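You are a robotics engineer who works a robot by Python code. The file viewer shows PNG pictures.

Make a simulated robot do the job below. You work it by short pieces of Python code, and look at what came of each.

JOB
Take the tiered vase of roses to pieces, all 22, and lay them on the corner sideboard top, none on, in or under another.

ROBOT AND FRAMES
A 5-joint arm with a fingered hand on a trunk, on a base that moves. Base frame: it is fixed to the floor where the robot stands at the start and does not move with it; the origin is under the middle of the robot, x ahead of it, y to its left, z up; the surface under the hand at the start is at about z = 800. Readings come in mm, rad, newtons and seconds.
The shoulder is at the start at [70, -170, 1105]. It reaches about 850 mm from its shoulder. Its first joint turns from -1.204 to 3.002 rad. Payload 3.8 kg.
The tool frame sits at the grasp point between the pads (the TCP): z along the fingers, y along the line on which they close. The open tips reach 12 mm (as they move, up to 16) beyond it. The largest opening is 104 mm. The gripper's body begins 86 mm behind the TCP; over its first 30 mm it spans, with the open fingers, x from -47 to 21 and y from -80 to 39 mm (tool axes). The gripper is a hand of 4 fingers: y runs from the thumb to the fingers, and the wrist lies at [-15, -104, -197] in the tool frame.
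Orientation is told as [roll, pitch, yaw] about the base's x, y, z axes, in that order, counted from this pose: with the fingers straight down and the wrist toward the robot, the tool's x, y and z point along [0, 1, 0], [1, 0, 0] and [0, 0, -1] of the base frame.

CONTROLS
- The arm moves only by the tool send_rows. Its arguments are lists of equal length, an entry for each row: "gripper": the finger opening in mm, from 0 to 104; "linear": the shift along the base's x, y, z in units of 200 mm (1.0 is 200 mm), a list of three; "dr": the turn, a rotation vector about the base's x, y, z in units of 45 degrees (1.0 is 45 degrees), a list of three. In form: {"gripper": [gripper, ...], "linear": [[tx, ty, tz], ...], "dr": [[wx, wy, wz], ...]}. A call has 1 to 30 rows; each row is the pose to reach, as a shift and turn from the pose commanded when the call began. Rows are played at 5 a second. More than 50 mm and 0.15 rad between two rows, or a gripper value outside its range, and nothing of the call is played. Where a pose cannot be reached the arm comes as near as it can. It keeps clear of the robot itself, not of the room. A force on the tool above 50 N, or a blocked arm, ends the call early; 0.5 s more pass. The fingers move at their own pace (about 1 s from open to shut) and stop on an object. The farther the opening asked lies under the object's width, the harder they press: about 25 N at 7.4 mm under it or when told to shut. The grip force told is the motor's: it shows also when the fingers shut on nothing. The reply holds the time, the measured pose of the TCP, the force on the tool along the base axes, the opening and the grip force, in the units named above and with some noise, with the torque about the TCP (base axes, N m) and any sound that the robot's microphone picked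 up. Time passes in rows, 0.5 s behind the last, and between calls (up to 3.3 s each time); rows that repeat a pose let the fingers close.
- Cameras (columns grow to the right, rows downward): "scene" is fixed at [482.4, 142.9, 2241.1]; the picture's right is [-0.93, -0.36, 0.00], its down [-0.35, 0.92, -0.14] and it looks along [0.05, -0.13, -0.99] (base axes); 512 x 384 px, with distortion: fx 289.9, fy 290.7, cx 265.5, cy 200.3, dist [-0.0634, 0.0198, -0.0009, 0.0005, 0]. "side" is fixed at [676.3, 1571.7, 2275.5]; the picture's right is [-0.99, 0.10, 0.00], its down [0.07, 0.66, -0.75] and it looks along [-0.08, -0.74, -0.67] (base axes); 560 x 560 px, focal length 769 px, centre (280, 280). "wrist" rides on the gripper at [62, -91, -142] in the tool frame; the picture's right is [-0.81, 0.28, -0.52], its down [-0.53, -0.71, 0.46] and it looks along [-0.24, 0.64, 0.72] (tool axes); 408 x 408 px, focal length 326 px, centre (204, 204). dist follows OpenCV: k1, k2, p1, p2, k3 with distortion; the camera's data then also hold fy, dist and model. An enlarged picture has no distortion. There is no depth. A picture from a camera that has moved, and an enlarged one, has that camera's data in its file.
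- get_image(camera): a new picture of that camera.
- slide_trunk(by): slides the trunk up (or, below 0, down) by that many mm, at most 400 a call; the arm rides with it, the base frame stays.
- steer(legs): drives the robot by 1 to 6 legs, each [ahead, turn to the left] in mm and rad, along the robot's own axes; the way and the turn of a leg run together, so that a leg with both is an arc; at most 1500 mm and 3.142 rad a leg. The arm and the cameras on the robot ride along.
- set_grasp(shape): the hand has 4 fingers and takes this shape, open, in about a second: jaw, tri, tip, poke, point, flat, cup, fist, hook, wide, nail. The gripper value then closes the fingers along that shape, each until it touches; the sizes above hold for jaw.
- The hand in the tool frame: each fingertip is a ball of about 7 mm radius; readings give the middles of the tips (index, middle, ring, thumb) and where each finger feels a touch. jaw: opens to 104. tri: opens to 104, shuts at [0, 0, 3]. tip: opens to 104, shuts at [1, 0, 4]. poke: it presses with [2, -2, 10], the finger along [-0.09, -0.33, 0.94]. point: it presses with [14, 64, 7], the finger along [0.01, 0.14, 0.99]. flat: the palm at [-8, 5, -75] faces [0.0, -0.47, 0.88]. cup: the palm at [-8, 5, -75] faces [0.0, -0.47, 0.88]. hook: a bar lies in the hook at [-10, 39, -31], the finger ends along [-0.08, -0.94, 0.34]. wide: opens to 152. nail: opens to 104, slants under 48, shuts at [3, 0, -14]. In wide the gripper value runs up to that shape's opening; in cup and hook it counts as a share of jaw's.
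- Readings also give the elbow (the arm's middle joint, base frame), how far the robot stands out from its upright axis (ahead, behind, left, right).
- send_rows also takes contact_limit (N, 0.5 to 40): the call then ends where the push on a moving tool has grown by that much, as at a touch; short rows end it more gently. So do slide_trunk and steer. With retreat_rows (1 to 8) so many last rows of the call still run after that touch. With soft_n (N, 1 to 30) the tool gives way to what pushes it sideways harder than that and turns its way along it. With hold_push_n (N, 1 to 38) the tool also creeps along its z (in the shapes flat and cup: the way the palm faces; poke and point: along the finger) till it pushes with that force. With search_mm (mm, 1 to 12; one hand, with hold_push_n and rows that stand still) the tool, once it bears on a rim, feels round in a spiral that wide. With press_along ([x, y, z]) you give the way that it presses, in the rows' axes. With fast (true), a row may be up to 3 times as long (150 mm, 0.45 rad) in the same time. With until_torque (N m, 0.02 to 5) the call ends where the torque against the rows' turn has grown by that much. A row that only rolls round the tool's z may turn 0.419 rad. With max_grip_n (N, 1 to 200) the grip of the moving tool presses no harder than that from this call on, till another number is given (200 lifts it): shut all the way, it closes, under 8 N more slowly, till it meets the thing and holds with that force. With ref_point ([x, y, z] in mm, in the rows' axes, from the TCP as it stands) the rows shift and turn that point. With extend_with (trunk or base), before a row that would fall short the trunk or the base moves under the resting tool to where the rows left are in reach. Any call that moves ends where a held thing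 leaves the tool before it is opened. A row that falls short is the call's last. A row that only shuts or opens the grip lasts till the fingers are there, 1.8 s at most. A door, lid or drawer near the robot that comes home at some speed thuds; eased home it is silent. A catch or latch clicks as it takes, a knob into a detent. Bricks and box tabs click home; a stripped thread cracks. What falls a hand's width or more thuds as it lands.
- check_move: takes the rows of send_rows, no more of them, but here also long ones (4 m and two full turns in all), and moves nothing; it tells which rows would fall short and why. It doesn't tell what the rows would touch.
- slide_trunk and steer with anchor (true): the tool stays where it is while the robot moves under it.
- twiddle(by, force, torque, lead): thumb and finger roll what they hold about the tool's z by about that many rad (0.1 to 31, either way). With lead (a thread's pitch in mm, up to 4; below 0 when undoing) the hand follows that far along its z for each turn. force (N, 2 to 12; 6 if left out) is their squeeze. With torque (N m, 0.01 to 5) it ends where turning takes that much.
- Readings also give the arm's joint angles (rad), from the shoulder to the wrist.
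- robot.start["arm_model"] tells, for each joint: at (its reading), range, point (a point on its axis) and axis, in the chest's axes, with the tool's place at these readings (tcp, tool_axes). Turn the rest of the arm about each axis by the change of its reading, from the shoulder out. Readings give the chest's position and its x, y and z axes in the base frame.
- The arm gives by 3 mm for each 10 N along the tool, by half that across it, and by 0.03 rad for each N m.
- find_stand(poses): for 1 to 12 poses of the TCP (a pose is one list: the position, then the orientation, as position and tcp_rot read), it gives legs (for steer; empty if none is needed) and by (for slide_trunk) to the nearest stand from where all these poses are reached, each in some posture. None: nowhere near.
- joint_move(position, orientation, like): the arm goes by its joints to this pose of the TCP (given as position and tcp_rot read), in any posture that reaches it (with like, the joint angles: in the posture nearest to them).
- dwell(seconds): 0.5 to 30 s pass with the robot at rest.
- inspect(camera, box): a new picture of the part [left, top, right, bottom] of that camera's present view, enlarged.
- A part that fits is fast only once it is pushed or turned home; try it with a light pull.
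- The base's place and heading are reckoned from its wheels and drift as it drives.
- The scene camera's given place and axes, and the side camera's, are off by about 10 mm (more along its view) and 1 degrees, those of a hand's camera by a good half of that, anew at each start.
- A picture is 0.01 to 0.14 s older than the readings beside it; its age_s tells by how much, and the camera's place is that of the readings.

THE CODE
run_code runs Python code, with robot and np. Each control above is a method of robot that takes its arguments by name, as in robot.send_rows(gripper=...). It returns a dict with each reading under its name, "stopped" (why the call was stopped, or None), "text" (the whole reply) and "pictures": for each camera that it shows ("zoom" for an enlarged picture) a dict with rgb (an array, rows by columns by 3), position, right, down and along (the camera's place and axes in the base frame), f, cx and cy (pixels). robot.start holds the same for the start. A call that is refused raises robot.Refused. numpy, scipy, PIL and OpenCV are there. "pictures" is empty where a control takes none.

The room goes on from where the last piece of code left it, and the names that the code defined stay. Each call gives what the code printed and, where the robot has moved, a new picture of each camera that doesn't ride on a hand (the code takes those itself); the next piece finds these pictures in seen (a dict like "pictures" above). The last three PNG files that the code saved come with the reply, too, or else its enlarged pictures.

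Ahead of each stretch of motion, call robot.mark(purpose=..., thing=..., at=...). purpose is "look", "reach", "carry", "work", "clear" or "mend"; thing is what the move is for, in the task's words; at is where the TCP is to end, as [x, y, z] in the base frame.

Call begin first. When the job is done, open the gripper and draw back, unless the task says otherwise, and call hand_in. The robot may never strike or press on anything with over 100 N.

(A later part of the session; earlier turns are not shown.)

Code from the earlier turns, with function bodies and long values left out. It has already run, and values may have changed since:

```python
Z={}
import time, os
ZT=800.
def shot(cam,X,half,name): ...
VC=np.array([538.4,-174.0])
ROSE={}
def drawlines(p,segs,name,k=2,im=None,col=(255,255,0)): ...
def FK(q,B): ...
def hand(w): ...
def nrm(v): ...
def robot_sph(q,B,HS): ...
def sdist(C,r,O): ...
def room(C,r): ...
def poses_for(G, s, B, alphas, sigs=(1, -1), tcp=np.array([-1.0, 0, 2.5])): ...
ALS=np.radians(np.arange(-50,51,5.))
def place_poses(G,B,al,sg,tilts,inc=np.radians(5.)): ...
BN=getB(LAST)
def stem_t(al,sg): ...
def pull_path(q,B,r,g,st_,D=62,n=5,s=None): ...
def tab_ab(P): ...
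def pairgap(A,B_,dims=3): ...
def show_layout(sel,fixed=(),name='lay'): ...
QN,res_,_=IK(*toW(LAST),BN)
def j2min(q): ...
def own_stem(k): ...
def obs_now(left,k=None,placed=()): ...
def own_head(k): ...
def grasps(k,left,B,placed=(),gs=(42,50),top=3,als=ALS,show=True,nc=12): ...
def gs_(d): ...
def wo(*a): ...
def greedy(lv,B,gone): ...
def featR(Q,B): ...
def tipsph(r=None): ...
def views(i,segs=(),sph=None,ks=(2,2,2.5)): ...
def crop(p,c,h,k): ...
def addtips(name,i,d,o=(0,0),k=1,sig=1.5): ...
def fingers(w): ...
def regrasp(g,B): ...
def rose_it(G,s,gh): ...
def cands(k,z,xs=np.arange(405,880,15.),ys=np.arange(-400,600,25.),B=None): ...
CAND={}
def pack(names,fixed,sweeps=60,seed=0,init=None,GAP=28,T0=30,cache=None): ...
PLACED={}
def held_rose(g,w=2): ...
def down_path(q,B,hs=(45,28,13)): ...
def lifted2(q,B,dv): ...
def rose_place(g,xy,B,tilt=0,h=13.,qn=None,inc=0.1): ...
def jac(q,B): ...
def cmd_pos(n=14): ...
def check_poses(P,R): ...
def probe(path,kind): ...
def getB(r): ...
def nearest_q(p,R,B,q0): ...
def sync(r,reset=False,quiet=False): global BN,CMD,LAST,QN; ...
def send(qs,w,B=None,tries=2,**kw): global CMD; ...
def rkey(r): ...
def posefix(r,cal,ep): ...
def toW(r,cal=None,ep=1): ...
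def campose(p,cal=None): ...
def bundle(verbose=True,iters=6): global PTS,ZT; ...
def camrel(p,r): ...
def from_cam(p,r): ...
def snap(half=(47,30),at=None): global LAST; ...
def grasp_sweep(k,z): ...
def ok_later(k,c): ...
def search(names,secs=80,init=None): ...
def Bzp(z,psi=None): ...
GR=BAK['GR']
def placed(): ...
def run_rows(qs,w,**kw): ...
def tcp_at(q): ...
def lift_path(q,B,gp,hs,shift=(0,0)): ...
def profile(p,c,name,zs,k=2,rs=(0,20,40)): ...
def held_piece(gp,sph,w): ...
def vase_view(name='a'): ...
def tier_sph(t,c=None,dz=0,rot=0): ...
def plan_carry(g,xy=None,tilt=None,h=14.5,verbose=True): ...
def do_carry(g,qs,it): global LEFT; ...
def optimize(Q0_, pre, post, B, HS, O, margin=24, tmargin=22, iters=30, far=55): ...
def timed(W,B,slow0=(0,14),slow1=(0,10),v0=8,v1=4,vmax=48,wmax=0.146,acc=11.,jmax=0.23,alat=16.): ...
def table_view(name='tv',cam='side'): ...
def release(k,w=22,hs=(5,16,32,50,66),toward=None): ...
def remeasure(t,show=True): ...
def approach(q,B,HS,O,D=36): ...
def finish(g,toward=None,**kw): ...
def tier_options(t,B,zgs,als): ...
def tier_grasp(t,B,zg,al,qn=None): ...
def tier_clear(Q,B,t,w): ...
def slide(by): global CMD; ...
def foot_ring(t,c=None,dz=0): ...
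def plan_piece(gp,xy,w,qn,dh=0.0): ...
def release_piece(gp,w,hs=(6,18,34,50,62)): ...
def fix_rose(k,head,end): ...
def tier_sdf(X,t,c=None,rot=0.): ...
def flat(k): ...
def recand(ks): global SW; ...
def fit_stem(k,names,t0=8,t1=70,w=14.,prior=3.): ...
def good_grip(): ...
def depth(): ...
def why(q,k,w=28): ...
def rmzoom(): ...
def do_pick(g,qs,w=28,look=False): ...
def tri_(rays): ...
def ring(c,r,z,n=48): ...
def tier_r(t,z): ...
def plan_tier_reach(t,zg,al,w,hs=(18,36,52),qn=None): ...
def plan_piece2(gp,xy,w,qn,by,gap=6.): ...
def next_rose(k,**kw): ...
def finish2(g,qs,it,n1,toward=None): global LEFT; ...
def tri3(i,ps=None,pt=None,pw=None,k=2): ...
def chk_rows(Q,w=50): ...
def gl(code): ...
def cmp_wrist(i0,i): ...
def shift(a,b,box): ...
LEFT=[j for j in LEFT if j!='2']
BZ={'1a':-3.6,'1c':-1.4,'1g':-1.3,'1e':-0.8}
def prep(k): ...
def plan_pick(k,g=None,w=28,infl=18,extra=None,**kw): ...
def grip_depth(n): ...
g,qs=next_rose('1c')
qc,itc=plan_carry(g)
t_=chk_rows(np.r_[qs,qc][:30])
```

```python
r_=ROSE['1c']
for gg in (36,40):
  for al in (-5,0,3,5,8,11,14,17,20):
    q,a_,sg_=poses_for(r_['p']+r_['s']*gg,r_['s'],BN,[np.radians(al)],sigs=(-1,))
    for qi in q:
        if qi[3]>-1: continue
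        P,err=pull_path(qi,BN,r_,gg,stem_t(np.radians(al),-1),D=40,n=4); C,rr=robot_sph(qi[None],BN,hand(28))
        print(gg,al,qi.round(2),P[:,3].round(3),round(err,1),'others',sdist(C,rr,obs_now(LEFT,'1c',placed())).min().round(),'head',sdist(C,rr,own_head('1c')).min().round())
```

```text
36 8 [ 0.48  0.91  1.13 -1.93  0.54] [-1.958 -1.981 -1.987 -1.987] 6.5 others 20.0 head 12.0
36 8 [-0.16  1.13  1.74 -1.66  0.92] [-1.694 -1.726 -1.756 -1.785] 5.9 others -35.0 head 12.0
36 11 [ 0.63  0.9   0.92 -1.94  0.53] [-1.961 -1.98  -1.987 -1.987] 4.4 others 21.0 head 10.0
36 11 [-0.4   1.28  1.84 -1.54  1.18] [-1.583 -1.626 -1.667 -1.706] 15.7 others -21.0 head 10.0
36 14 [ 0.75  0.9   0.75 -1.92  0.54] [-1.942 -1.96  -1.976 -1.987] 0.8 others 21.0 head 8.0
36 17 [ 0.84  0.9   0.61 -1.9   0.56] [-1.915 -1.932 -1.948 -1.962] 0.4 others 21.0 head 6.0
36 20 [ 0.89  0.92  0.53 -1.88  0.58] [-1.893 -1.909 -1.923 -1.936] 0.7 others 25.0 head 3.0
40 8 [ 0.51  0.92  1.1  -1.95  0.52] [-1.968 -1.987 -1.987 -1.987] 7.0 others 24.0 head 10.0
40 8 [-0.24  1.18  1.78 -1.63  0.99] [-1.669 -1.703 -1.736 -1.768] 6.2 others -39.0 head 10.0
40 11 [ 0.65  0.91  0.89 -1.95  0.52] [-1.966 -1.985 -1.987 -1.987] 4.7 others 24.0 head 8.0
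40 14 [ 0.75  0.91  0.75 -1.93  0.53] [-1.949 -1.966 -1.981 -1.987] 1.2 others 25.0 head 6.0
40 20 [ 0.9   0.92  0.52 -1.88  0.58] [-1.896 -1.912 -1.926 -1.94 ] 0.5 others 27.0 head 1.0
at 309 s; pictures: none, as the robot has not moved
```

```python
q,a_,sg_=poses_for(r_['p']+r_['s']*37,r_['s'],BN,[np.radians(16)],sigs=(-1,)); qi=q[np.argmin(np.abs(q-[.8,.9,.65,-1.9,.55]).sum(1))]
GR['1c']=dict(GR['1c'],q=qi,al=np.radians(16),g=37); z_=FK(qi,BN)[1][:,2]; print(z_.round(2),nrm(z_-r_['s']*(z_@r_['s']))@np.array([0.4,1.1,0.8]))
recand(LEFT); SEL=search(LEFT,12); show_layout(SEL,placed()); print({k:(CAND[k][SEL[k]]['G'][:2].round().tolist(),round(np.degrees(CAND[k][SEL[k]].get('T',0))),CAND[k][SEL[k]]['q'].round(2)) for k in LEFT})
g,qs=plan_pick('1c',GR['1c']); why(qs[-1],'1c'); qc,itc=plan_carry(g); print(qs[-6:].round(2)); print(qc.round(2)); print(chk_rows(np.r_[qs,qc][:30]))
```

```text
[-0.61  0.3  -0.74] -0.5202887421670037
{'1c': 24, '1g': 40, '1e': 35}
[11, 11, 11, 11, 11, 11, 11, 11, 11, 11, 11, 11, 11, 11, 11, 11, 11, 11, 11, 11, 11, 11, 11, 11, 11, 11, 11, 11, 11, 11, 11, 11, 11, 11, 11, 11, 11, 11, 11, 11, 11, 11, 11, 11, 11, 11, 11, 11, 11, 11, 11, 11, 11, 11, 11, 11, 11, 11, 11, 11, 11, 11, 11, 11, 11, 11, 11, 11, 11, 11, 11, 11, 11, 11, 11, 11, 11, 11, 11, 11, 11, 11, 11, 11, 11, 11, 11, 11, 11, 11, 11, 11, 11, 11, 11, 11, 11, 11, 11, 11, 11, 11, 11, 11, 11, 11, 11, 11, 11, 11, 11, 11, 11, 11, 11, 11, 11, 11, 11, 11, 11, 11, 11, 11, 11, 11, 11, 11, 11, 11, 11, 11, 11, 11, 11, 11, 11, 11, 11, 11, 11, 11, 11, 11, 11, 11, 11, 11, 11, 11, 11, 11, 11, 11, 11, 11, 11, 11, 11, 11, 11, 11, 11, 11, 11, 11, 11, 11, 11, 11, 11, 11, 11, 11, 11, 11, 11, 11, 11, 11, 11, 11, 11, 11, 11, 11, 11, 11, 11, 11, 11, 11, 11, 11, 11, 11, 11, 11, 11, 11, 11, 11, 11] 11.185152109416979
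{'1e': 74, '1c': 30, '1g': 30}
{'1c': ([525.0, -360.0], -10, array([ 0.56,  0.92,  0.54, -0.91,  1.39])), '1g': ([453.0, -280.0], 0, array([ 0.61,  0.89,  0.64, -1.57,  1.25])), '1e': ([669.0, -240.0], -10, array([ 0.78,  0.73,  0.48, -0.7 ,  0.93]))}
approach 0.0 [13. 20. 27.]
plan cost 8491 clear 13.8
rows 18 clear by row [32, 32, 43, 71, 97, 87, 61, 51, 46, 52, 74, 77, 69, 44, 28, 18, 11, 6] table 74.1
ok True
{'others': 22.6, 'own head': 5.6, 'own stem': 10.5}
plan cost 2080 clear 9.4
rows 16 clear by row [-13, -12, -3, 11, 22, 36, 57, 76, 77, 82, 88, 83, 78, 66, 58, 53] table 0.5
pull err 0.6 dz 0 low 4.4 at [ 525. -360.] az 174 gap 258 open hand 4.4 52.7 J2max 1.0
[[ 0.96  0.89  0.77 -1.89  0.44]
 [ 0.92  0.92  0.7  -1.87  0.48]
 [ 0.89  0.92  0.66 -1.87  0.51]
 [ 0.85  0.92  0.66 -1.89  0.53]
 [ 0.82  0.91  0.67 -1.9   0.54]
 [ 0.8   0.91  0.67 -1.91  0.55]]
[[ 0.81  0.92  0.66 -1.93  0.54]
 [ 0.83  0.94  0.65 -1.96  0.52]
 [ 0.86  0.97  0.62 -1.98  0.49]
 [ 0.88  0.99  0.59 -1.93  0.5 ]
 [ 0.89  1.    0.59 -1.87  0.55]
 [ 0.88  1.    0.6  -1.8   0.63]
 [ 0.85  1.    0.63 -1.71  0.73]
 [ 0.81  1.    0.66 -1.62  0.85]
 [ 0.75  0.99  0.69 -1.52  0.97]
 [ 0.69  0.99  0.72 -1.41  1.1 ]
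 [ 0.63  0.99  0.73 -1.3   1.22]
 [ 0.58  0.98  0.72 -1.19  1.32]
 [ 0.56  0.96  0.67 -1.08  1.37]
 [ 0.56  0.94  0.61 -1.    1.37]
 [ 0.56  0.93  0.57 -0.96  1.37]
 [ 0.57  0.93  0.54 -0.92  1.37]]
every row is in reach
at 309 s; pictures: scene, side, lay.png
```

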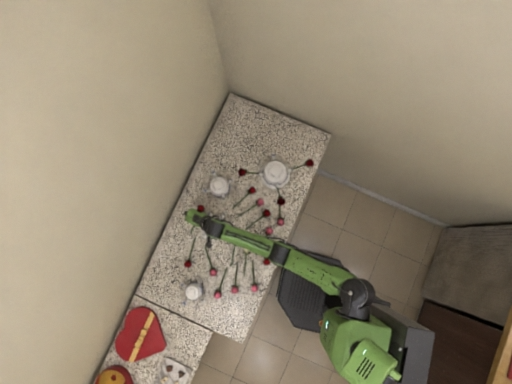

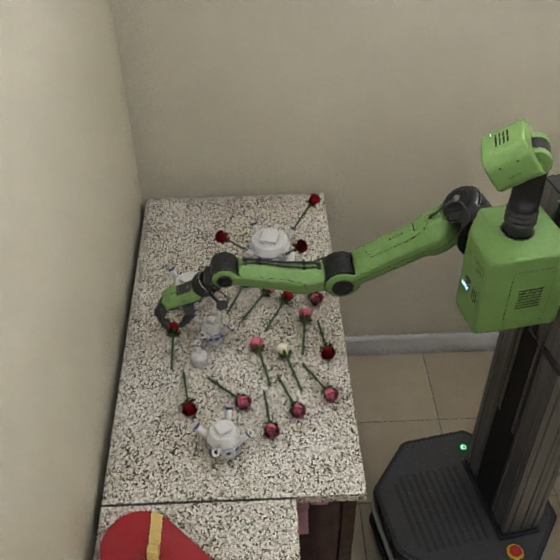

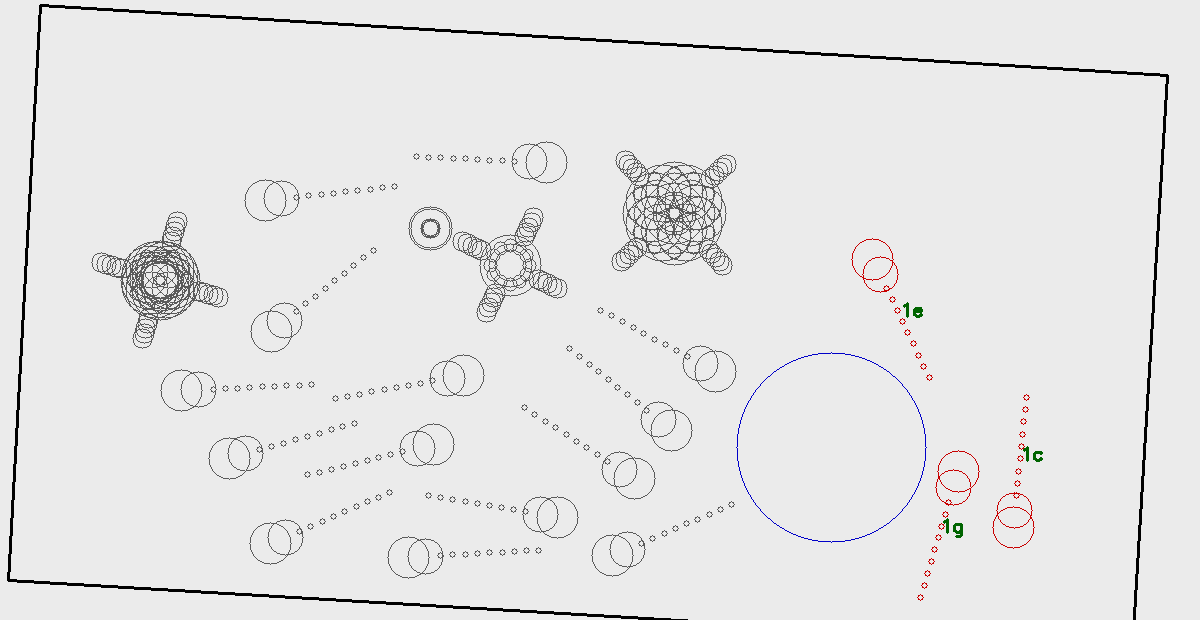

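```python
ROSE['1c']['p']=ROSE['1c']['p']-0.5*nrm(z_-r_['s']*(z_@r_['s']))
g,qs=plan_pick('1c',GR['1c']); r=do_pick(g,qs)
```

```text
approach 0.0 [13. 20. 27.]
plan cost 8475 clear 13.8
rows 18 clear by row [32, 32, 43, 71, 97, 87, 61, 51, 46, 51, 74, 77, 69, 44, 27, 18, 11, 6] table 74.4
ok True
t 314.2 stop None err [0.7 0.4 0.1] [ 0.003 -0.002 -0.004] chest z 0 F [0.3, -0.1, 0.1] w 3.4 gf 7.8 {'mean force': [0.09, -0.03, 0.01], 'touch': [[9.1, 3.0, 3.5], [-7.9, 2.9, 0.8], None, [-0.4, -2.7, 1.7]]}
depth 2.0 [[8.6, 8.1, 3.9], [-9.2, 6.8, 3.9], [-25.4, -6.0, -58.4], [0.0, -7.6, 2.1]]
at 314 s; pictures: scene, side
```

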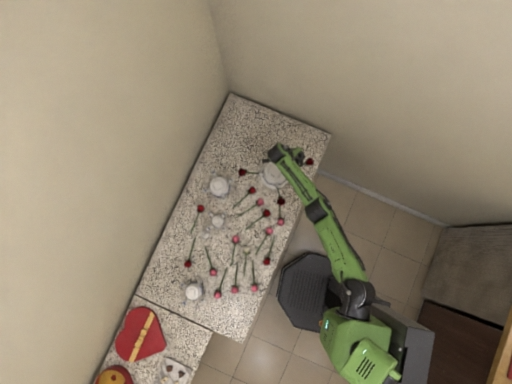

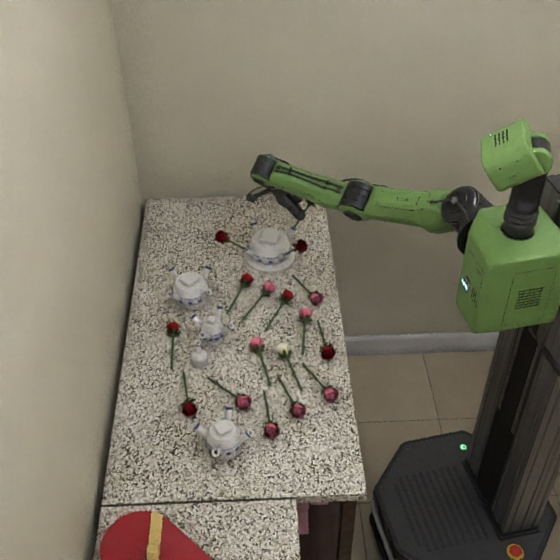

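```python
i=snap(); grip_depth(f'pw{i}'); z=robot.inspect(camera='wrist',box=[150,190,290,330])
```

```text
settled err [-0.2 -0.   1.8] [ 0.001 -0.001 -0.003]
pw37 314.2 picture depth 1.9 slope 21.0 14 touch 2.0 tips 3.3 ym -0.1
at 314 s; pictures: 693_zoom.png, 694_zoom.png, 695_zoom.png
```

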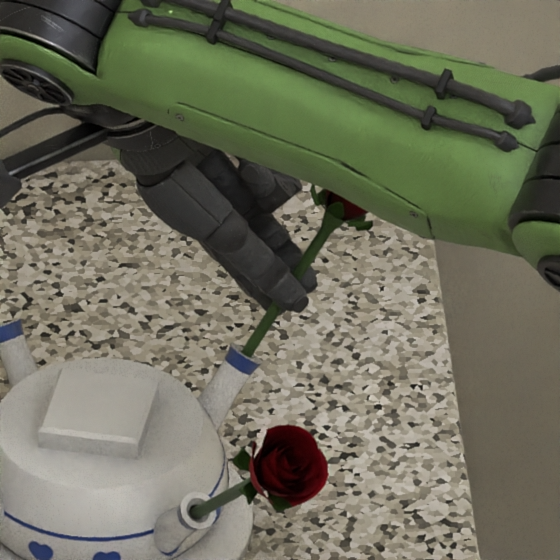

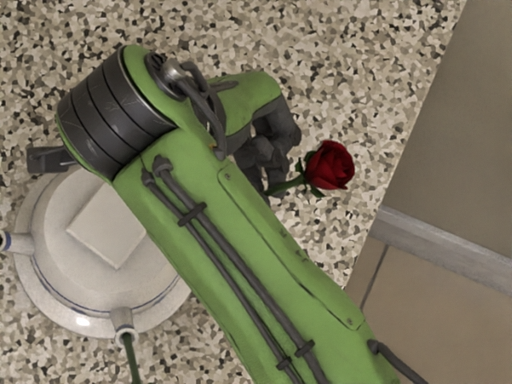

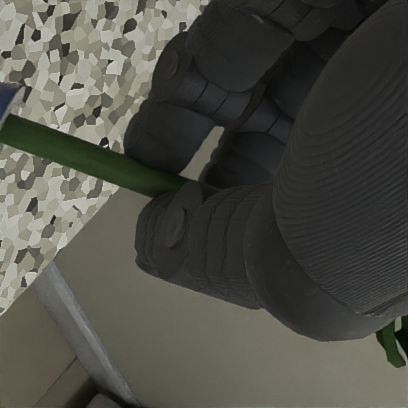

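```python
r=finish(g,toward=VC,h=17.3)
def far_view():
    shot('scene',[560,-260,820],48,'tv'); segs=[[v_[0,:3],v_[-1,:3]] for j,v_ in PLACED.items() if j in ROSE]; drawlines(Z['tv'],segs,'tv',2)
far_view()
```

```text
plan cost 2072 clear 9.4
rows 16 clear by row [-13, -11, -3, 11, 22, 37, 58, 76, 77, 83, 88, 83, 79, 68, 60, 54] table 2.5
pull err 0.6 dz -0.8 low 6.4 at [ 525. -360.] az 174 gap 258 open hand 6.4 54.2 J2max 1.0
t 318.1 stop None err [-2.3  0.1 -1.6] [ 0.     0.002 -0.001] chest z 2 F [-0.4, 0.0, 0.4] w 0.7 gf 7.7 {'touch': [[7.6, 2.0, 3.9], [-8.2, 2.4, 0.9], None, [0.2, -2.9, 2.6]]}
release [0.  0.6] [58. 67. 72. 68. 62.] [ 7. 11. 25. 37. 50.]
t 320.6 stop None err [-0.1  0.1 -0.9] [0.002 0.001 0.003] chest z 2 F [-0.6, 1.0, 0.2] w 21.9 gf 0.0 {}
at 321 s; pictures: scene, side, tv.png
```

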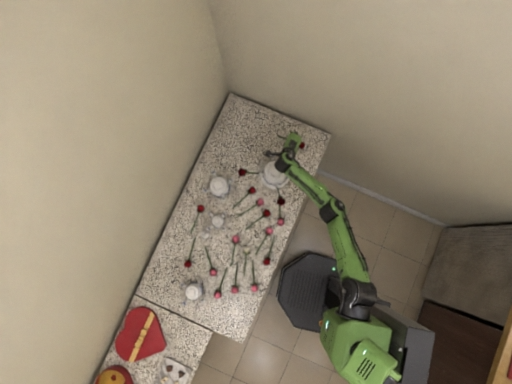

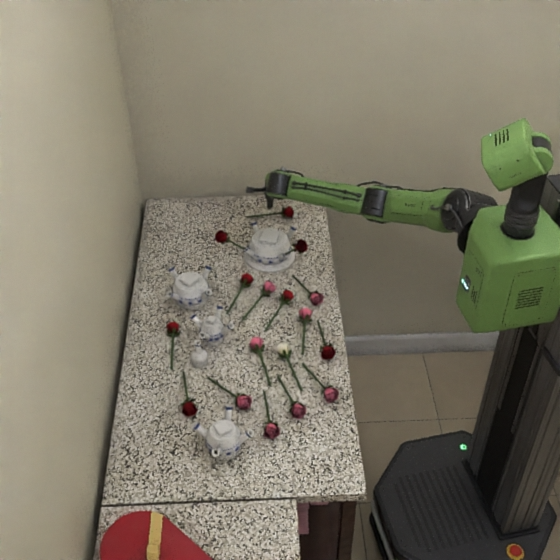

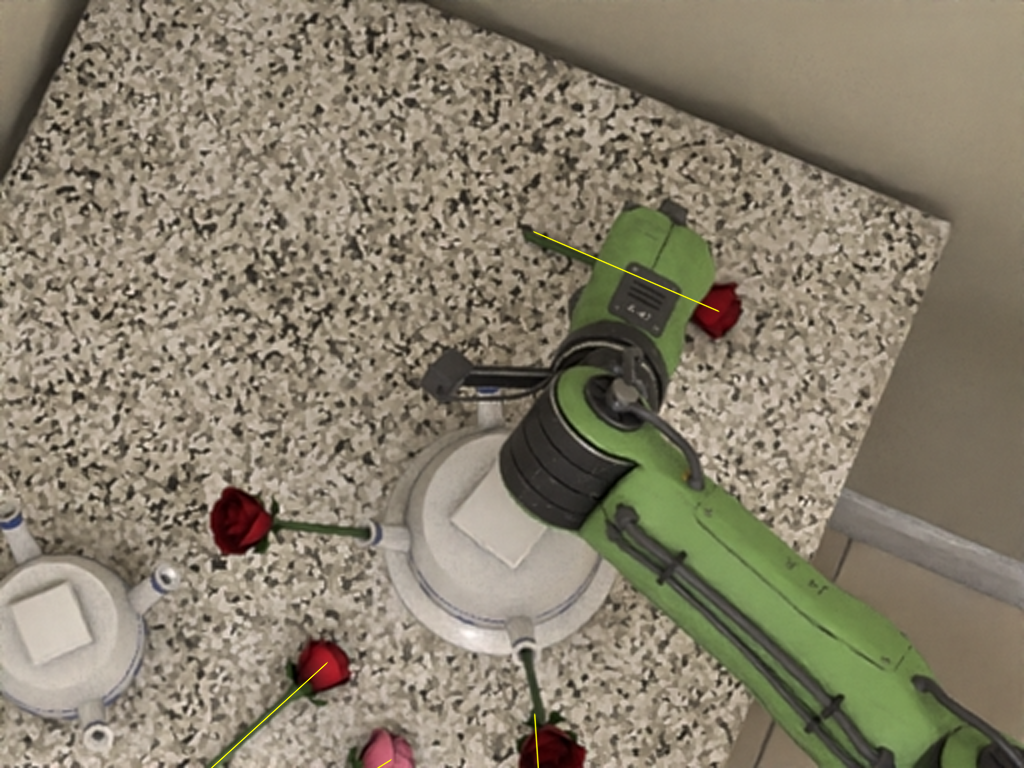

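```python
recand(LEFT)
T1=tier_sph('1')
for k in LEFT:
    L_=[]
    for n_,c_ in enumerate(CAND[k]):
        gap=min(pairgap(c_['it'],f_,2) for f_ in placed()+[T1]); hc=min(sdist(c_['hs'][:,:3],c_['hs'][:,3],f_).min() for f_ in placed()+[T1]); aa,bb=tab_ab(c_['it']); edge=min((aa-c_['it'][:,3]).min(),(bb-c_['it'][:,3]).min())
        if gap>20 and hc>15: L_.append((n_,c_['G'][:2].tolist(),round(np.degrees(c_['a'])),round(np.degrees(c_['T'])),round(gap),round(hc),round(edge),c_['q'].round(2).tolist()))
    print(k,SEL[k]); [print('  ',x) for x in L_]
```

```text
{'1g': 12, '1e': 19}
1g 18
1e 24
   (0, [405.0, -280.0], 89, -18, 26, 32, 33, [-0.6, 1.28, 0.72, 0.85, 1.49])
   (8, [669.0, -240.0], 25, -10, 25, 31, 215, [0.78, 0.73, 0.48, -0.7, 0.93])
   (9, [681.0, -220.0], 28, -10, 31, 43, 233, [0.76, 0.71, 0.54, -0.73, 0.92])
   (10, [693.0, -200.0], 30, -10, 35, 42, 251, [0.76, 0.69, 0.58, -0.75, 0.9])
   (11, [705.0, -180.0], 32, -10, 39, 40, 270, [0.76, 0.66, 0.6, -0.75, 0.88])
   (12, [705.0, -160.0], 33, -10, 34, 31, 289, [0.69, 0.65, 0.73, -0.83, 0.91])
   (14, [717.0, -160.0], 35, -10, 37, 38, 288, [0.77, 0.63, 0.61, -0.75, 0.84])
at 321 s; pictures: none, as the robot has not moved
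```

```python
def cand_list(k,CL,gmin=18,hmin=14):
    L_=[]
    for n_,c_ in enumerate(CL):
        gap=min(pairgap(c_['it'],f_,2) for f_ in placed()+[T1]); hc=min(sdist(c_['hs'][:,:3],c_['hs'][:,3],f_).min() for f_ in placed()+[T1]); aa,bb=tab_ab(c_['it']); edge=min((aa-c_['it'][:,3]).min(),(bb-c_['it'][:,3]).min())
        if gap>gmin and hc>hmin: L_.append((n_,c_['G'][:2].tolist(),round(np.degrees(c_['a'])),round(np.degrees(c_['T'])),round(gap),round(hc),round(edge),c_['q'].round(2).tolist()))
    return L_
[print(x) for x in cand_list('1g',CAND['1g'],0,0)]
G0=dict(GR['1g']); CL={}
for al in (10,20,30):
    GR['1g']=dict(G0,al=np.radians(al)); CL[al]=cands('1g',1210,xs=np.arange(405,900,12.),ys=np.arange(-400,600,15.),B=BN); print('al',al); [print('  ',x) for x in cand_list('1g',CL[al],22,16)[::2]]
GR['1g']=G0
```

```text
(0, [405.0, -360.0], 93, -18, 28, 7, 32, [-0.53, 1.27, 0.66, 0.62, 1.15])
(4, [453.0, -280.0], 343, 0, 30, 14, 34, [0.61, 0.89, 0.64, -1.57, 1.25])
(8, [489.0, -300.0], 4, 0, 24, 3, 70, [0.63, 0.89, 0.62, -1.32, 0.96])
(9, [657.0, 260.0], 113, 0, 12, 27, 227, [0.44, 0.04, 1.57, -1.32, -0.36])
(10, [669.0, 260.0], 113, 0, 18, 34, 239, [0.47, 0.04, 1.52, -1.3, -0.36])
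(11, [681.0, 260.0], 112, 0, 14, 26, 251, [0.51, 0.04, 1.46, -1.28, -0.36])
al 10
al 20
al 30
at 321 s; pictures: none, as the robot has not moved
```

```python
res=[]; OB=placed()+[T1]; OA=np.concatenate(OB); O1e=obs_now(['1e'],None,[])
for al,gg in ((15,46),(20,42),(25,42),(30,42)):
  for (x0,x1,y0,y1) in ((650,690,235,290),(435,480,-300,-262),(600,740,-330,-130)):
    st=5. if x1-x0<60 else 12.
    for x in np.arange(x0,x1,st):
      for y in np.arange(y0,y1,st):
        G=np.array([x,y,ZT+14.]); q,a,T=place_poses(G,BN,np.radians(al),1,np.radians([0,-10,10,-18,18.]))
        for qi,ai,Ti in zip(q,a,T):
            if qi[2]<0.44 or qi[3]<-1.88 or qi[3]>0 or abs(qi[4])>2.2 or qi[1]<j2min(qi)+.02: continue
            it_=rose_it(G,np.array([np.cos(ai),np.sin(ai),0.1]),105-gg); gap=pairgap(it_,OA,2)
            if gap<17: continue
            C,rr=robot_sph(qi[None],BN,hand(22)); hc=sdist(C,rr,np.r_[OA,O1e]).min(); aa,bb=tab_ab(it_); edge=min((aa-it_[:,3]).min(),(bb-it_[:,3]).min())
            if hc>12 and edge>28 and room(C,rr)[0].min()>-1: res.append((round(min(gap,hc+8,35),1),al,x,y,round(np.degrees(ai)),round(np.degrees(Ti)),round(gap),round(hc),round(edge),qi.round(2).tolist()))
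for f_ in (lambda r:r[3]>0,lambda r:r[3]<0 and r[2]<500,lambda r:r[3]<0 and r[2]>500):
    print(); [print(x) for x in sorted([r for r in res if f_(r)],reverse=True)[:6]]
```

```text
(np.float64(22.8), 30, np.float64(670.0), np.float64(265.0), 122, -10, 23, 33, 231, [0.33, 0.02, 1.64, -1.06, -0.52])
(np.float64(22.6), 30, np.float64(670.0), np.float64(265.0), 120, -18, 23, 28, 233, [0.26, 0.03, 1.67, -0.89, -0.45])
(np.float64(22.2), 25, np.float64(670.0), np.float64(265.0), 120, 0, 22, 31, 233, [0.46, 0.02, 1.54, -1.27, -0.51])
(np.float64(21.0), 25, np.float64(665.0), np.float64(265.0), 117, -10, 21, 31, 231, [0.34, 0.03, 1.65, -1.11, -0.41])
(np.float64(20.7), 25, np.float64(665.0), np.float64(265.0), 115, -18, 21, 26, 232, [0.26, 0.04, 1.69, -0.94, -0.35])
(np.float64(20.6), 30, np.float64(675.0), np.float64(265.0), 120, -18, 21, 30, 238, [0.27, 0.03, 1.65, -0.88, -0.45])

(np.float64(29.4), 15, np.float64(460.0), np.float64(-270.0), 332, 0, 29, 24, 41, [0.65, 0.88, 0.62, -1.63, 1.45])
(np.float64(28.3), 15, np.float64(465.0), np.float64(-275.0), 336, 0, 32, 20, 44, [0.65, 0.88, 0.63, -1.58, 1.4])
(np.float64(28.1), 20, np.float64(450.0), np.float64(-270.0), 338, 0, 28, 20, 32, [0.62, 0.88, 0.66, -1.64, 1.32])
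(np.float64(27.8), 15, np.float64(470.0), np.float64(-275.0), 339, 0, 28, 20, 48, [0.64, 0.88, 0.64, -1.57, 1.37])
(np.float64(27.7), 15, np.float64(465.0), np.float64(-270.0), 334, 0, 28, 24, 45, [0.64, 0.87, 0.64, -1.61, 1.42])
(np.float64(27.4), 15, np.float64(460.0), np.float64(-265.0), 330, 0, 27, 21, 42, [0.66, 0.87, 0.63, -1.65, 1.48])

(np.float64(29.3), 15, np.float64(636.0), np.float64(-270.0), 44, -10, 40, 21, 163, [0.79, 0.77, 0.45, -0.71, 0.49])
(np.float64(28.6), 20, np.float64(672.0), np.float64(-186.0), 55, 0, 39, 21, 243, [0.9, 0.66, 0.46, -0.89, 0.22])
(np.float64(26.7), 25, np.float64(660.0), np.float64(-210.0), 60, 0, 40, 19, 216, [0.88, 0.68, 0.45, -0.84, 0.11])
(np.float64(26.3), 25, np.float64(648.0), np.float64(-222.0), 57, 0, 33, 18, 205, [0.86, 0.7, 0.47, -0.86, 0.15])
(np.float64(26.2), 20, np.float64(660.0), np.float64(-198.0), 52, 0, 28, 18, 233, [0.87, 0.68, 0.5, -0.92, 0.27])
(np.float64(25.8), 30, np.float64(660.0), np.float64(-174.0), 69, 10, 33, 18, 248, [0.93, 0.63, 0.45, -0.97, -0.15])
at 321 s; pictures: none, as the robot has not moved
```

```python
GR['1g']=dict(G0,al=np.radians(15),g=47); BZ['1g']=-1.4
g,qs=next_rose('1g')
G=np.array([462.,-272,ZT+14]); q,a,T=place_poses(G,BN,np.radians(15),1,[0.]); j_=np.argmin(np.abs(q-[0.65,0.88,0.62,-1.63,1.45]).sum(1))
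CAND['1g']=[dict(G=G,q=q[j_],a=a[j_],T=0.)]; SEL['1g']=0
qc,itc=plan_carry(g,h=16); print(np.c_[FK(qc,BN)[0].round(),qc.round(2)]); print(FK(qs,BN)[0].round().tolist())
```

```text
tier 1 turn -0.05 shift [-0.1  0.1] {'1g': (24, np.float64(0.0)), '1e': (17, np.float64(0.2))}
bias [-1.3  0.8  0.7] along z -1.4 tool z [ 0.59 -0.05 -0.81]
approach -15.0 [14. 20. 21.]
plan cost 1612 clear 20.9
rows 11 clear by row [49, 34, 30, 36, 43, 35, 26, 21, 18, 12, 11] table 72.5
ok True
{'others': 22.2, 'own head': 13.7, 'own stem': 11.0}
11 al 15.0 1 47 [ 0.175  0.857  1.609 -1.171  1.731] J2max 1.01 wrist -1.47 elbow 1.05
plan cost 3625 clear 9.4
rows 17 clear by row [-12, -12, -4, 12, 21, 33, 43, 40, 43, 53, 42, 35, 33, 34, 30, 28, 27] table 0.9
pull err 0.9 dz 0 low 6.9 at [ 462. -272.] az 332 gap 28 open hand 6.9 23.4 J2max 0.93
[[ 646.   -113.    913.      0.2     0.85    1.61   -1.18    1.72]
 [ 656.   -108.    925.      0.25    0.83    1.61   -1.2     1.68]
 [ 667.   -102.    939.      0.31    0.81    1.59   -1.23    1.62]
 [ 667.   -106.    950.      0.37    0.8     1.58   -1.32    1.58]
 [ 659.   -114.    959.      0.42    0.8     1.57   -1.43    1.53]
 [ 643.   -129.    966.      0.48    0.81    1.54   -1.56    1.49]
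 [ 622.   -148.    970.      0.53    0.82    1.49   -1.68    1.44]
 [ 597.   -169.    970.      0.58    0.85    1.42   -1.78    1.4 ]
 [ 571.   -191.    964.      0.61    0.87    1.33   -1.85    1.38]
 [ 543.   -214.    953.      0.63    0.9     1.22   -1.89    1.37]
 [ 513.   -238.    934.      0.65    0.92    1.07   -1.9     1.37]
 [ 485.   -258.    907.      0.66    0.93    0.91   -1.86    1.38]
 [ 467.   -270.    879.      0.67    0.93    0.79   -1.8     1.41]
 [ 462.   -274.    855.      0.67    0.91    0.71   -1.74    1.43]
 [ 462.   -273.    836.      0.66    0.89    0.67   -1.68    1.45]
 [ 462.   -273.    826.      0.66    0.88    0.64   -1.65    1.46]
 [ 462.   -273.    819.      0.66    0.88    0.62   -1.62    1.46]]
[[532.0, -314.0, 893.0], [544.0, -292.0, 905.0], [558.0, -260.0, 920.0], [573.0, -220.0, 932.0], [584.0, -182.0, 937.0], [593.0, -151.0, 938.0], [601.0, -129.0, 935.0], [613.0, -118.0, 927.0], [625.0, -117.0, 917.0], [634.0, -117.0, 909.0], [640.0, -117.0, 904.0]]
at 321 s; pictures: a.png
```

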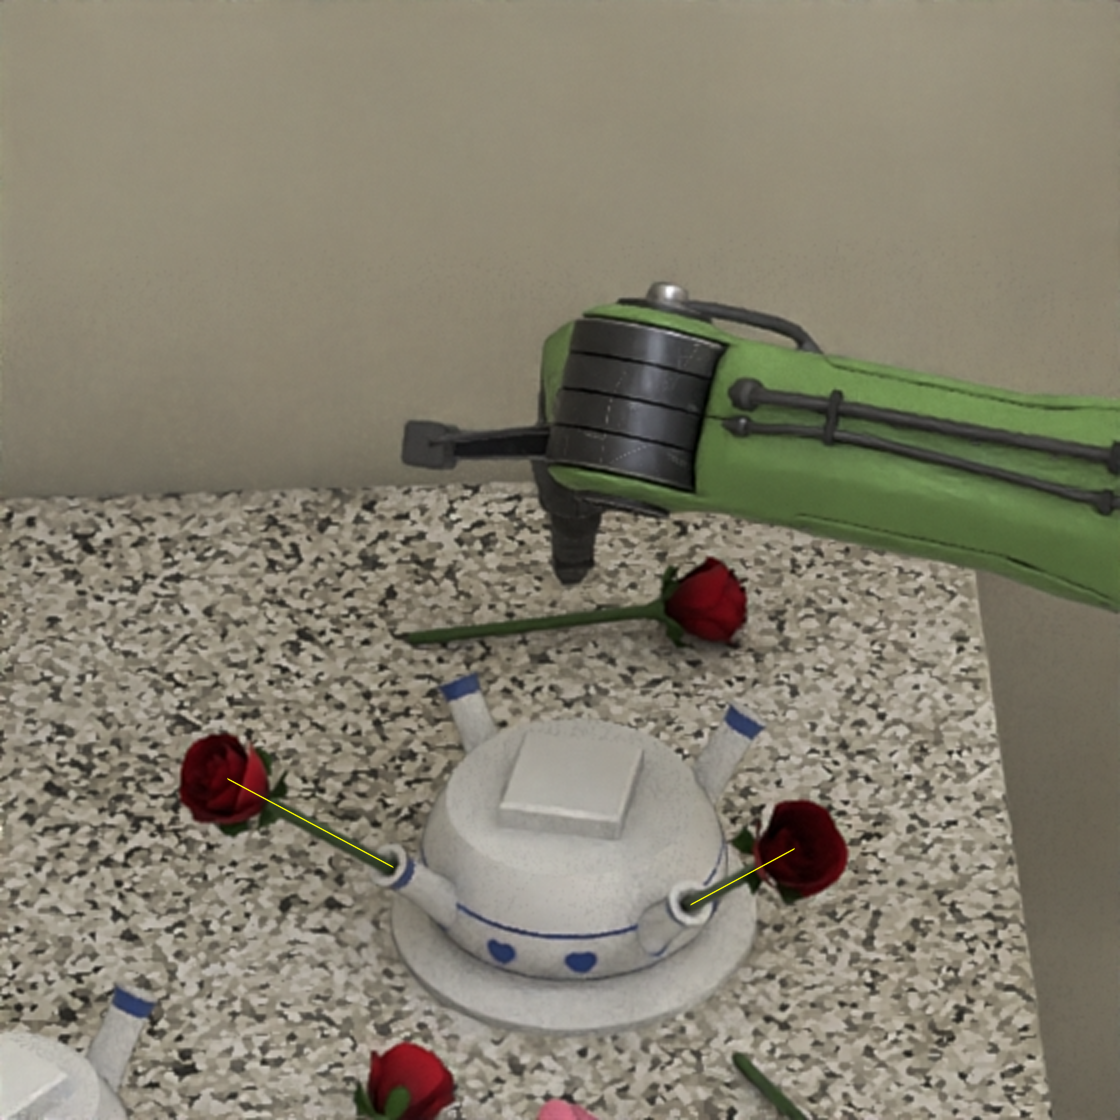

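```python
r=do_pick(g,qs)
```

```text
t 324.8 stop None err [-0.4 -0.4 -0.4] [ 0.002  0.001 -0.   ] chest z 2 F [0.2, 0.4, 0.0] w 3.8 gf 8.6 {'mean force': [-0.23, -0.21, -0.17], 'touch': [[7.8, 2.1, 2.7], [-8.9, 2.6, 5.1], None, [-0.5, -3.3, 3.2]]}
depth 3.6666666666666665 [[9.1, 7.4, 4.3], [-8.4, 7.2, 4.0], [-24.9, -7.0, -61.4], [-0.1, -9.0, 2.4]]
at 325 s; pictures: scene, side
```

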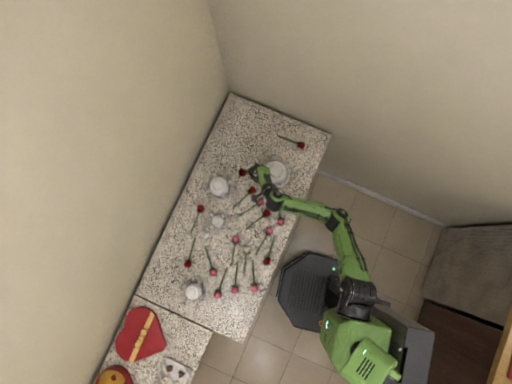

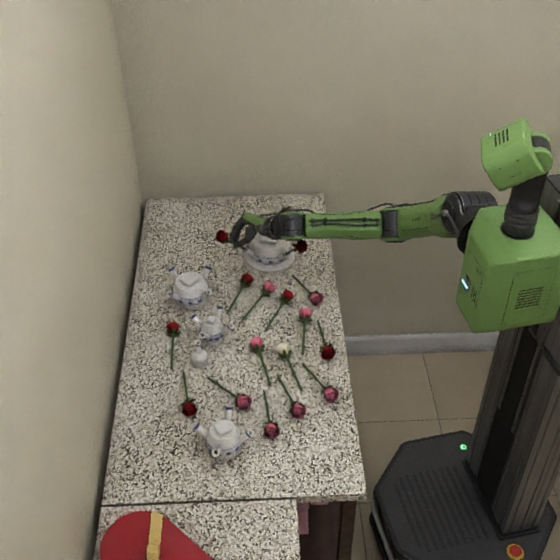

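```python
r=finish(g,toward=np.array([420.,-60]),h=15.7); far_view(); os.rename('tv.png','tvs.png'); vase_view()
```

```text
plan cost 3622 clear 9.4
rows 17 clear by row [-12, -12, -4, 12, 21, 33, 43, 40, 43, 53, 43, 35, 33, 34, 30, 28, 27] table 1.3
pull err 0.9 dz 0.7 low 7.2 at [ 462. -272.] az 332 gap 28 open hand 7.2 23.6 J2max 0.93
t 329.1 stop None err [ 0.7 -0.5 -0.8] [ 0.003  0.001 -0.   ] chest z 2 F [0.4, -0.1, -0.5] w 3.0 gf 8.6 {'touch': [[8.2, 1.2, 1.4], [-9.3, 1.8, 4.6], None, [0.7, -2.8, 3.1]]}
release [0. 0.] [26. 27. 28. 30. 33.] [ 8. 13. 20. 33. 46.]
t 331.6 stop None err [-0.2 -0.8 -0.3] [-0.004 -0.001 -0.001] chest z 2 F [-0.3, 0.8, -0.3] w 22.4 gf 0.0 {}
at 332 s; pictures: scene, side, tvs.png, a.png
```

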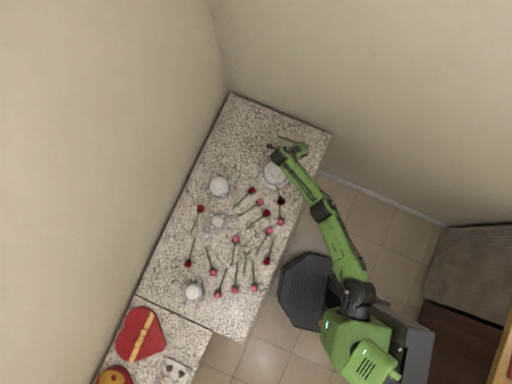

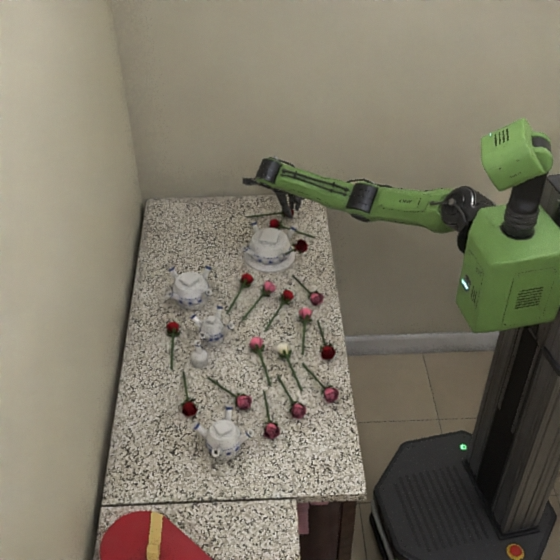

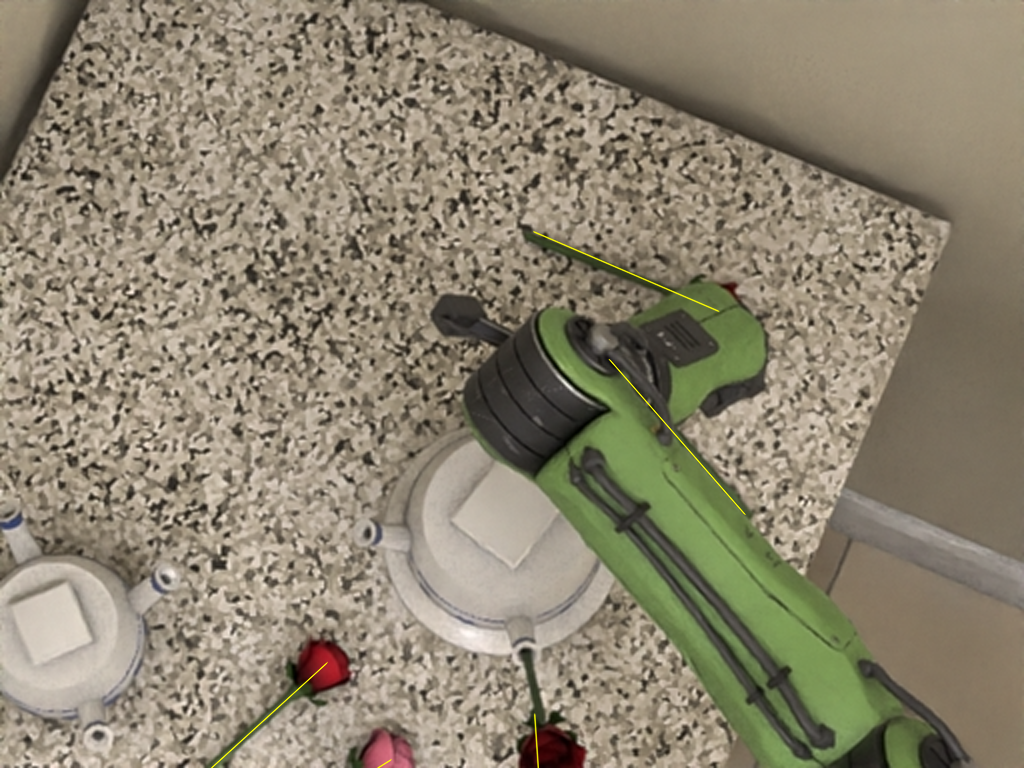

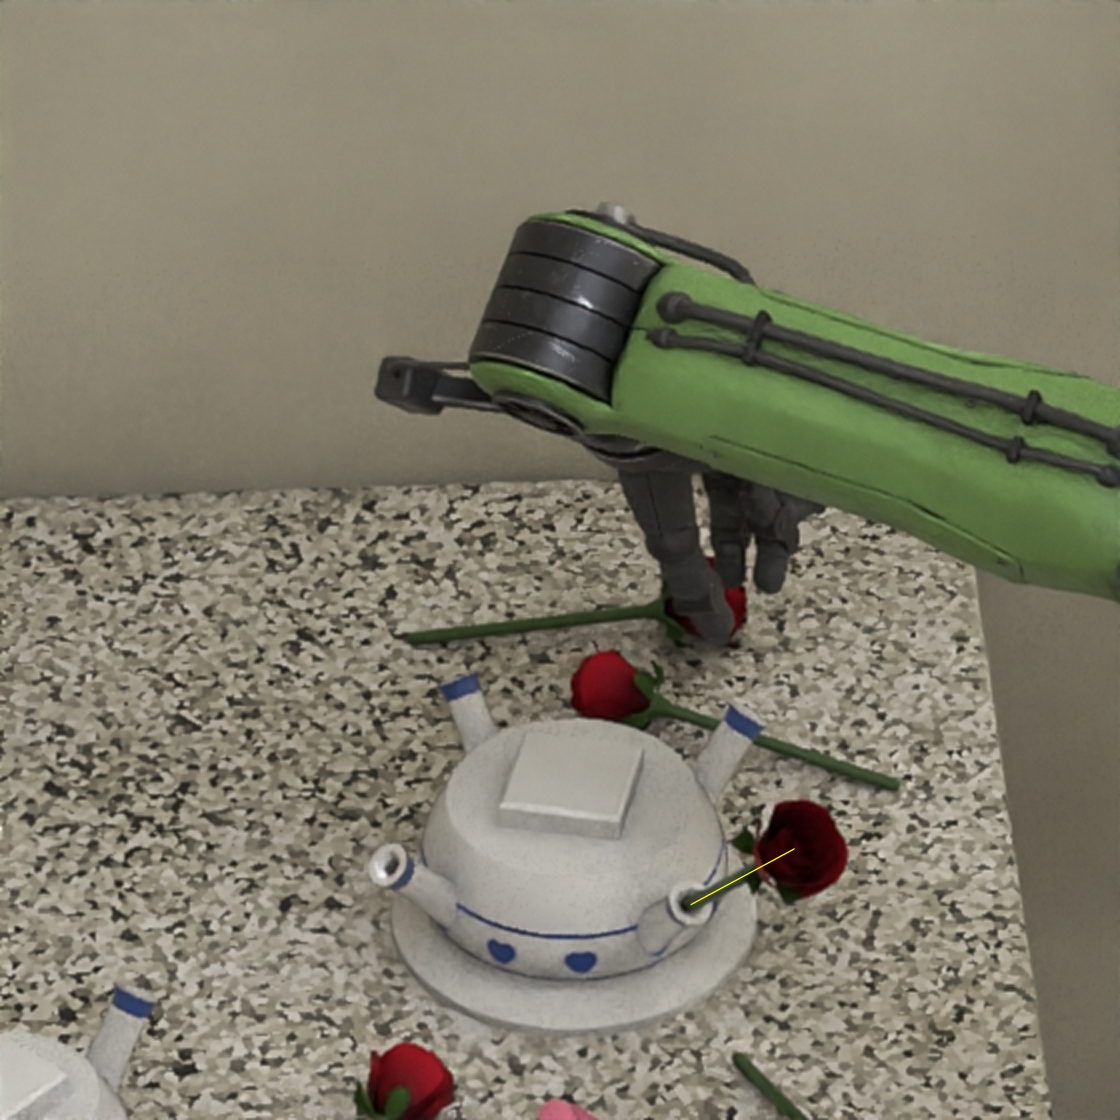

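```python
remeasure('1',False); print(np.degrees(ALS)); out=grasps('1e',LEFT,BN,placed(),top=14,nc=60,als=np.radians(np.arange(-20,61,5.))); print(QN)
```

```text
tier 1 turn -0.04 shift [-0.1  0.1] {'1e': (20, np.float64(0.3))}
[-50. -45. -40. -35. -30. -25. -20. -15. -10.  -5.   0.   5.  10.  15.  20.  25.  30.  35.  40.  45.  50.]
1208 1e sc3 al-5+ g42 own18 c18/27/23 err1.9 sw0.10 q[-0.34  1.15  1.    1.16  1.93]
1208 1e sc4 al-10+ g50 own11 c19/28/23 err1.6 sw0.10 q[-0.29  1.1   0.95  1.23  1.96]
1208 1e sc8 al-10+ g42 own18 c15/23/24 err2.0 sw0.10 q[-0.25  1.06  0.91  1.25  1.94]
1208 1e sc10 al-15+ g50 own11 c15/25/21 err1.9 sw0.10 q[-0.2   1.02  0.85  1.33  1.98]
1208 1e sc13 al-15- g42 own18 c12/23/7 err2.5 sw0.10 q[-0.43  1.06  1.08  1.26 -1.54]
1208 1e sc13 al-5+ g50 own11 c22/32/23 err11.0 sw0.10 q[-0.37  1.19  1.03  1.15  1.95]
1208 1e sc14 al-15+ g42 own18 c12/19/20 err2.4 sw0.10 q[-0.16  0.98  0.8   1.35  1.96]
1208 1e sc18 al-15- g50 own12 c22/36/16 err11.1 sw0.11 q[-0.48  1.11  1.12  1.26 -1.52]
1208 1e sc20 al-20+ g50 own9 c9/18/17 err2.3 sw0.11 q[-0.1   0.94  0.74  1.44  1.99]
1208 1e sc27 al-20- g50 own10 c7/17/-4 err2.2 sw0.11 q[-0.37  1.    1.04  1.33 -1.62]
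1208 1e sc31 al0+ g42 own18 c22/30/22 err23.8 sw0.10 q[-0.42  1.24  1.07  1.08  1.91]
1208 1e sc38 al-10- g42 own19 c26/39/20 err28.3 sw0.15 q[-0.53  1.18  1.15  1.2  -1.44]
1208 1e sc39 al0+ g50 own11 c26/28/22 err30.4 sw0.09 q[-0.45  1.28  1.1   1.08  1.93]
1208 1e sc56 al-10- g50 own12 c33/45/20 err39.8 sw0.18 q[-0.58  1.24  1.18  1.21 -1.42]
[ 0.681  0.937  0.776 -1.817  1.401]
at 332 s; pictures: 717_zoom.png, 718_zoom.png
```

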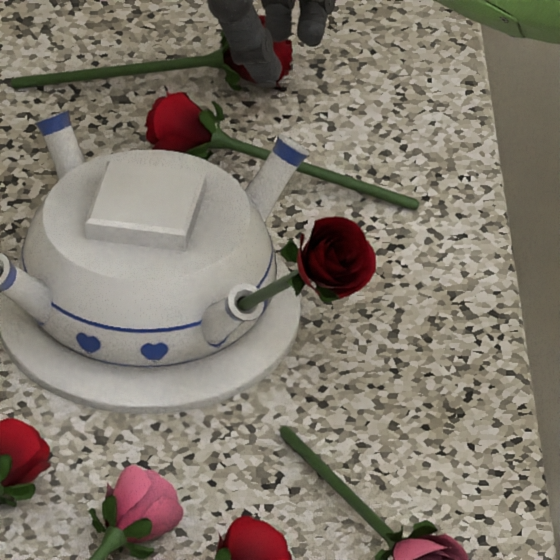

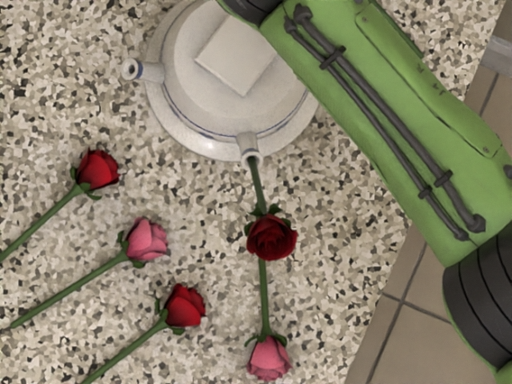

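```python
BZ['1e']=-1.0; prep('1e'); g,qs=plan_pick('1e',GR['1e']); why(qs[-1],'1e'); print(np.c_[FK(qs,BN)[0].round(),qs.round(2)])
SEL['1e']=11; print(CAND['1e'][11]['G']); qc,itc=plan_carry(g,h=16); print(np.c_[FK(qc,BN)[0].round(),qc.round(2)]); print(chk_rows(qs))
```

```text
bias [ 0.9 -0.9  1.2] along z -1.0 tool z [ 0.33  0.84 -0.43]
approach 0.0 [14. 21. 30.]
plan cost 11469 clear 30.2
rows 26 clear by row [32, 41, 37, 35, 36, 41, 48, 54, 56, 59, 61, 59, 55, 51, 49, 49, 51, 46, 42, 41, 40, 40, 34, 19, 13, 11] table 70.9
ok True
{'others': 19.7, 'own head': 17.9, 'own stem': 11.4}
[[ 471.   -279.    886.      0.66    0.94    0.81   -1.78    1.41]
 [ 484.   -287.    887.      0.62    0.94    0.86   -1.71    1.43]
 [ 501.   -298.    889.      0.57    0.95    0.92   -1.62    1.46]
 [ 519.   -309.    890.      0.5     0.96    0.97   -1.5     1.5 ]
 [ 536.   -319.    891.      0.43    0.98    1.01   -1.36    1.55]
 [ 551.   -328.    892.      0.35    1.      1.04   -1.21    1.61]
 [ 563.   -336.    891.      0.27    1.02    1.05   -1.03    1.67]
 [ 573.   -341.    891.      0.19    1.05    1.04   -0.85    1.74]
 [ 579.   -344.    892.      0.11    1.08    1.02   -0.64    1.81]
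 [ 582.   -344.    894.      0.05    1.12    0.98   -0.43    1.88]
 [ 582.   -342.    897.     -0.01    1.14    0.93   -0.22    1.93]
 [ 578.   -336.    901.     -0.05    1.17    0.87   -0.01    1.97]
 [ 572.   -328.    905.     -0.08    1.18    0.81    0.18    2.  ]
 [ 564.   -317.    910.     -0.1     1.19    0.75    0.36    2.02]
 [ 554.   -303.    915.     -0.11    1.2     0.7     0.53    2.04]
 [ 544.   -287.    920.     -0.13    1.2     0.66    0.69    2.04]
 [ 532.   -268.    924.     -0.14    1.2     0.63    0.83    2.05]
 [ 520.   -247.    927.     -0.16    1.2     0.62    0.96    2.05]
 [ 508.   -224.    929.     -0.18    1.2     0.63    1.08    2.04]
 [ 497.   -198.    929.     -0.21    1.2     0.65    1.17    2.04]
 [ 486.   -169.    928.     -0.24    1.2     0.7     1.25    2.02]
 [ 476.   -135.    923.     -0.28    1.19    0.78    1.29    1.99]
 [ 473.   -107.    916.     -0.31    1.18    0.86    1.28    1.97]
 [ 478.    -91.    909.     -0.33    1.17    0.92    1.23    1.95]
 [ 482.    -80.    904.     -0.33    1.16    0.97    1.19    1.94]
 [ 485.    -73.    900.     -0.34    1.15    0.99    1.16    1.93]]
[ 705.    -180.     812.632]
plan cost 8763 clear 8.3
rows 28 clear by row [-13, -12, -12, -7, 1, 8, 14, 24, 31, 31, 31, 34, 35, 38, 43, 47, 52, 55, 55, 55, 56, 58, 60, 56, 51, 44, 39, 31] table 1.3
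pull err 3.2 dz 0 low 5.8 at [ 705. -180.] az 31 gap 61 open hand 5.8 31.5 J2max 1.35
[[ 482.    -68.    906.     -0.35    1.17    1.01    1.18    1.94]
 [ 479.    -63.    914.     -0.38    1.21    1.04    1.18    1.96]
 [ 476.    -58.    920.     -0.41    1.25    1.07    1.18    1.98]
 [ 473.    -53.    926.     -0.44    1.29    1.1     1.18    2.  ]
 [ 469.    -47.    929.     -0.48    1.34    1.13    1.18    2.03]
 [ 478.    -41.    935.     -0.47    1.35    1.15    1.15    2.04]
 [ 499.    -46.    940.     -0.43    1.34    1.16    1.07    2.04]
 [ 520.    -54.    944.     -0.39    1.34    1.17    0.98    2.03]
 [ 539.    -64.    946.     -0.37    1.34    1.18    0.9     2.01]
 [ 556.    -73.    948.     -0.34    1.33    1.19    0.8     2.  ]
 [ 572.    -83.    949.     -0.31    1.32    1.2     0.71    1.97]
 [ 587.    -92.    948.     -0.29    1.31    1.22    0.61    1.95]
 [ 601.   -101.    948.     -0.26    1.29    1.24    0.5     1.92]
 [ 613.   -109.    946.     -0.23    1.27    1.26    0.4     1.88]
 [ 626.   -118.    944.     -0.2     1.24    1.29    0.28    1.84]
 [ 638.   -126.    940.     -0.15    1.19    1.31    0.13    1.78]
 [ 651.   -136.    934.     -0.09    1.13    1.34   -0.04    1.7 ]
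 [ 664.   -145.    927.      0.      1.05    1.36   -0.23    1.59]
 [ 677.   -153.    919.      0.11    0.97    1.35   -0.42    1.46]
 [ 687.   -161.    911.      0.23    0.89    1.31   -0.6     1.33]
 [ 696.   -168.    903.      0.36    0.82    1.24   -0.75    1.2 ]
 [ 702.   -174.    894.      0.5     0.76    1.12   -0.87    1.08]
 [ 705.   -178.    884.      0.61    0.73    1.     -0.94    0.99]
 [ 706.   -180.    874.      0.7     0.7     0.88   -0.96    0.93]
 [ 704.   -181.    857.      0.73    0.69    0.79   -0.94    0.91]
 [ 705.   -181.    837.      0.73    0.68    0.72   -0.85    0.91]
 [ 705.   -181.    826.      0.74    0.67    0.67   -0.81    0.91]
 [ 705.   -181.    819.      0.75    0.66    0.63   -0.78    0.9 ]]
every row is in reach
at 332 s; pictures: scene, side
```

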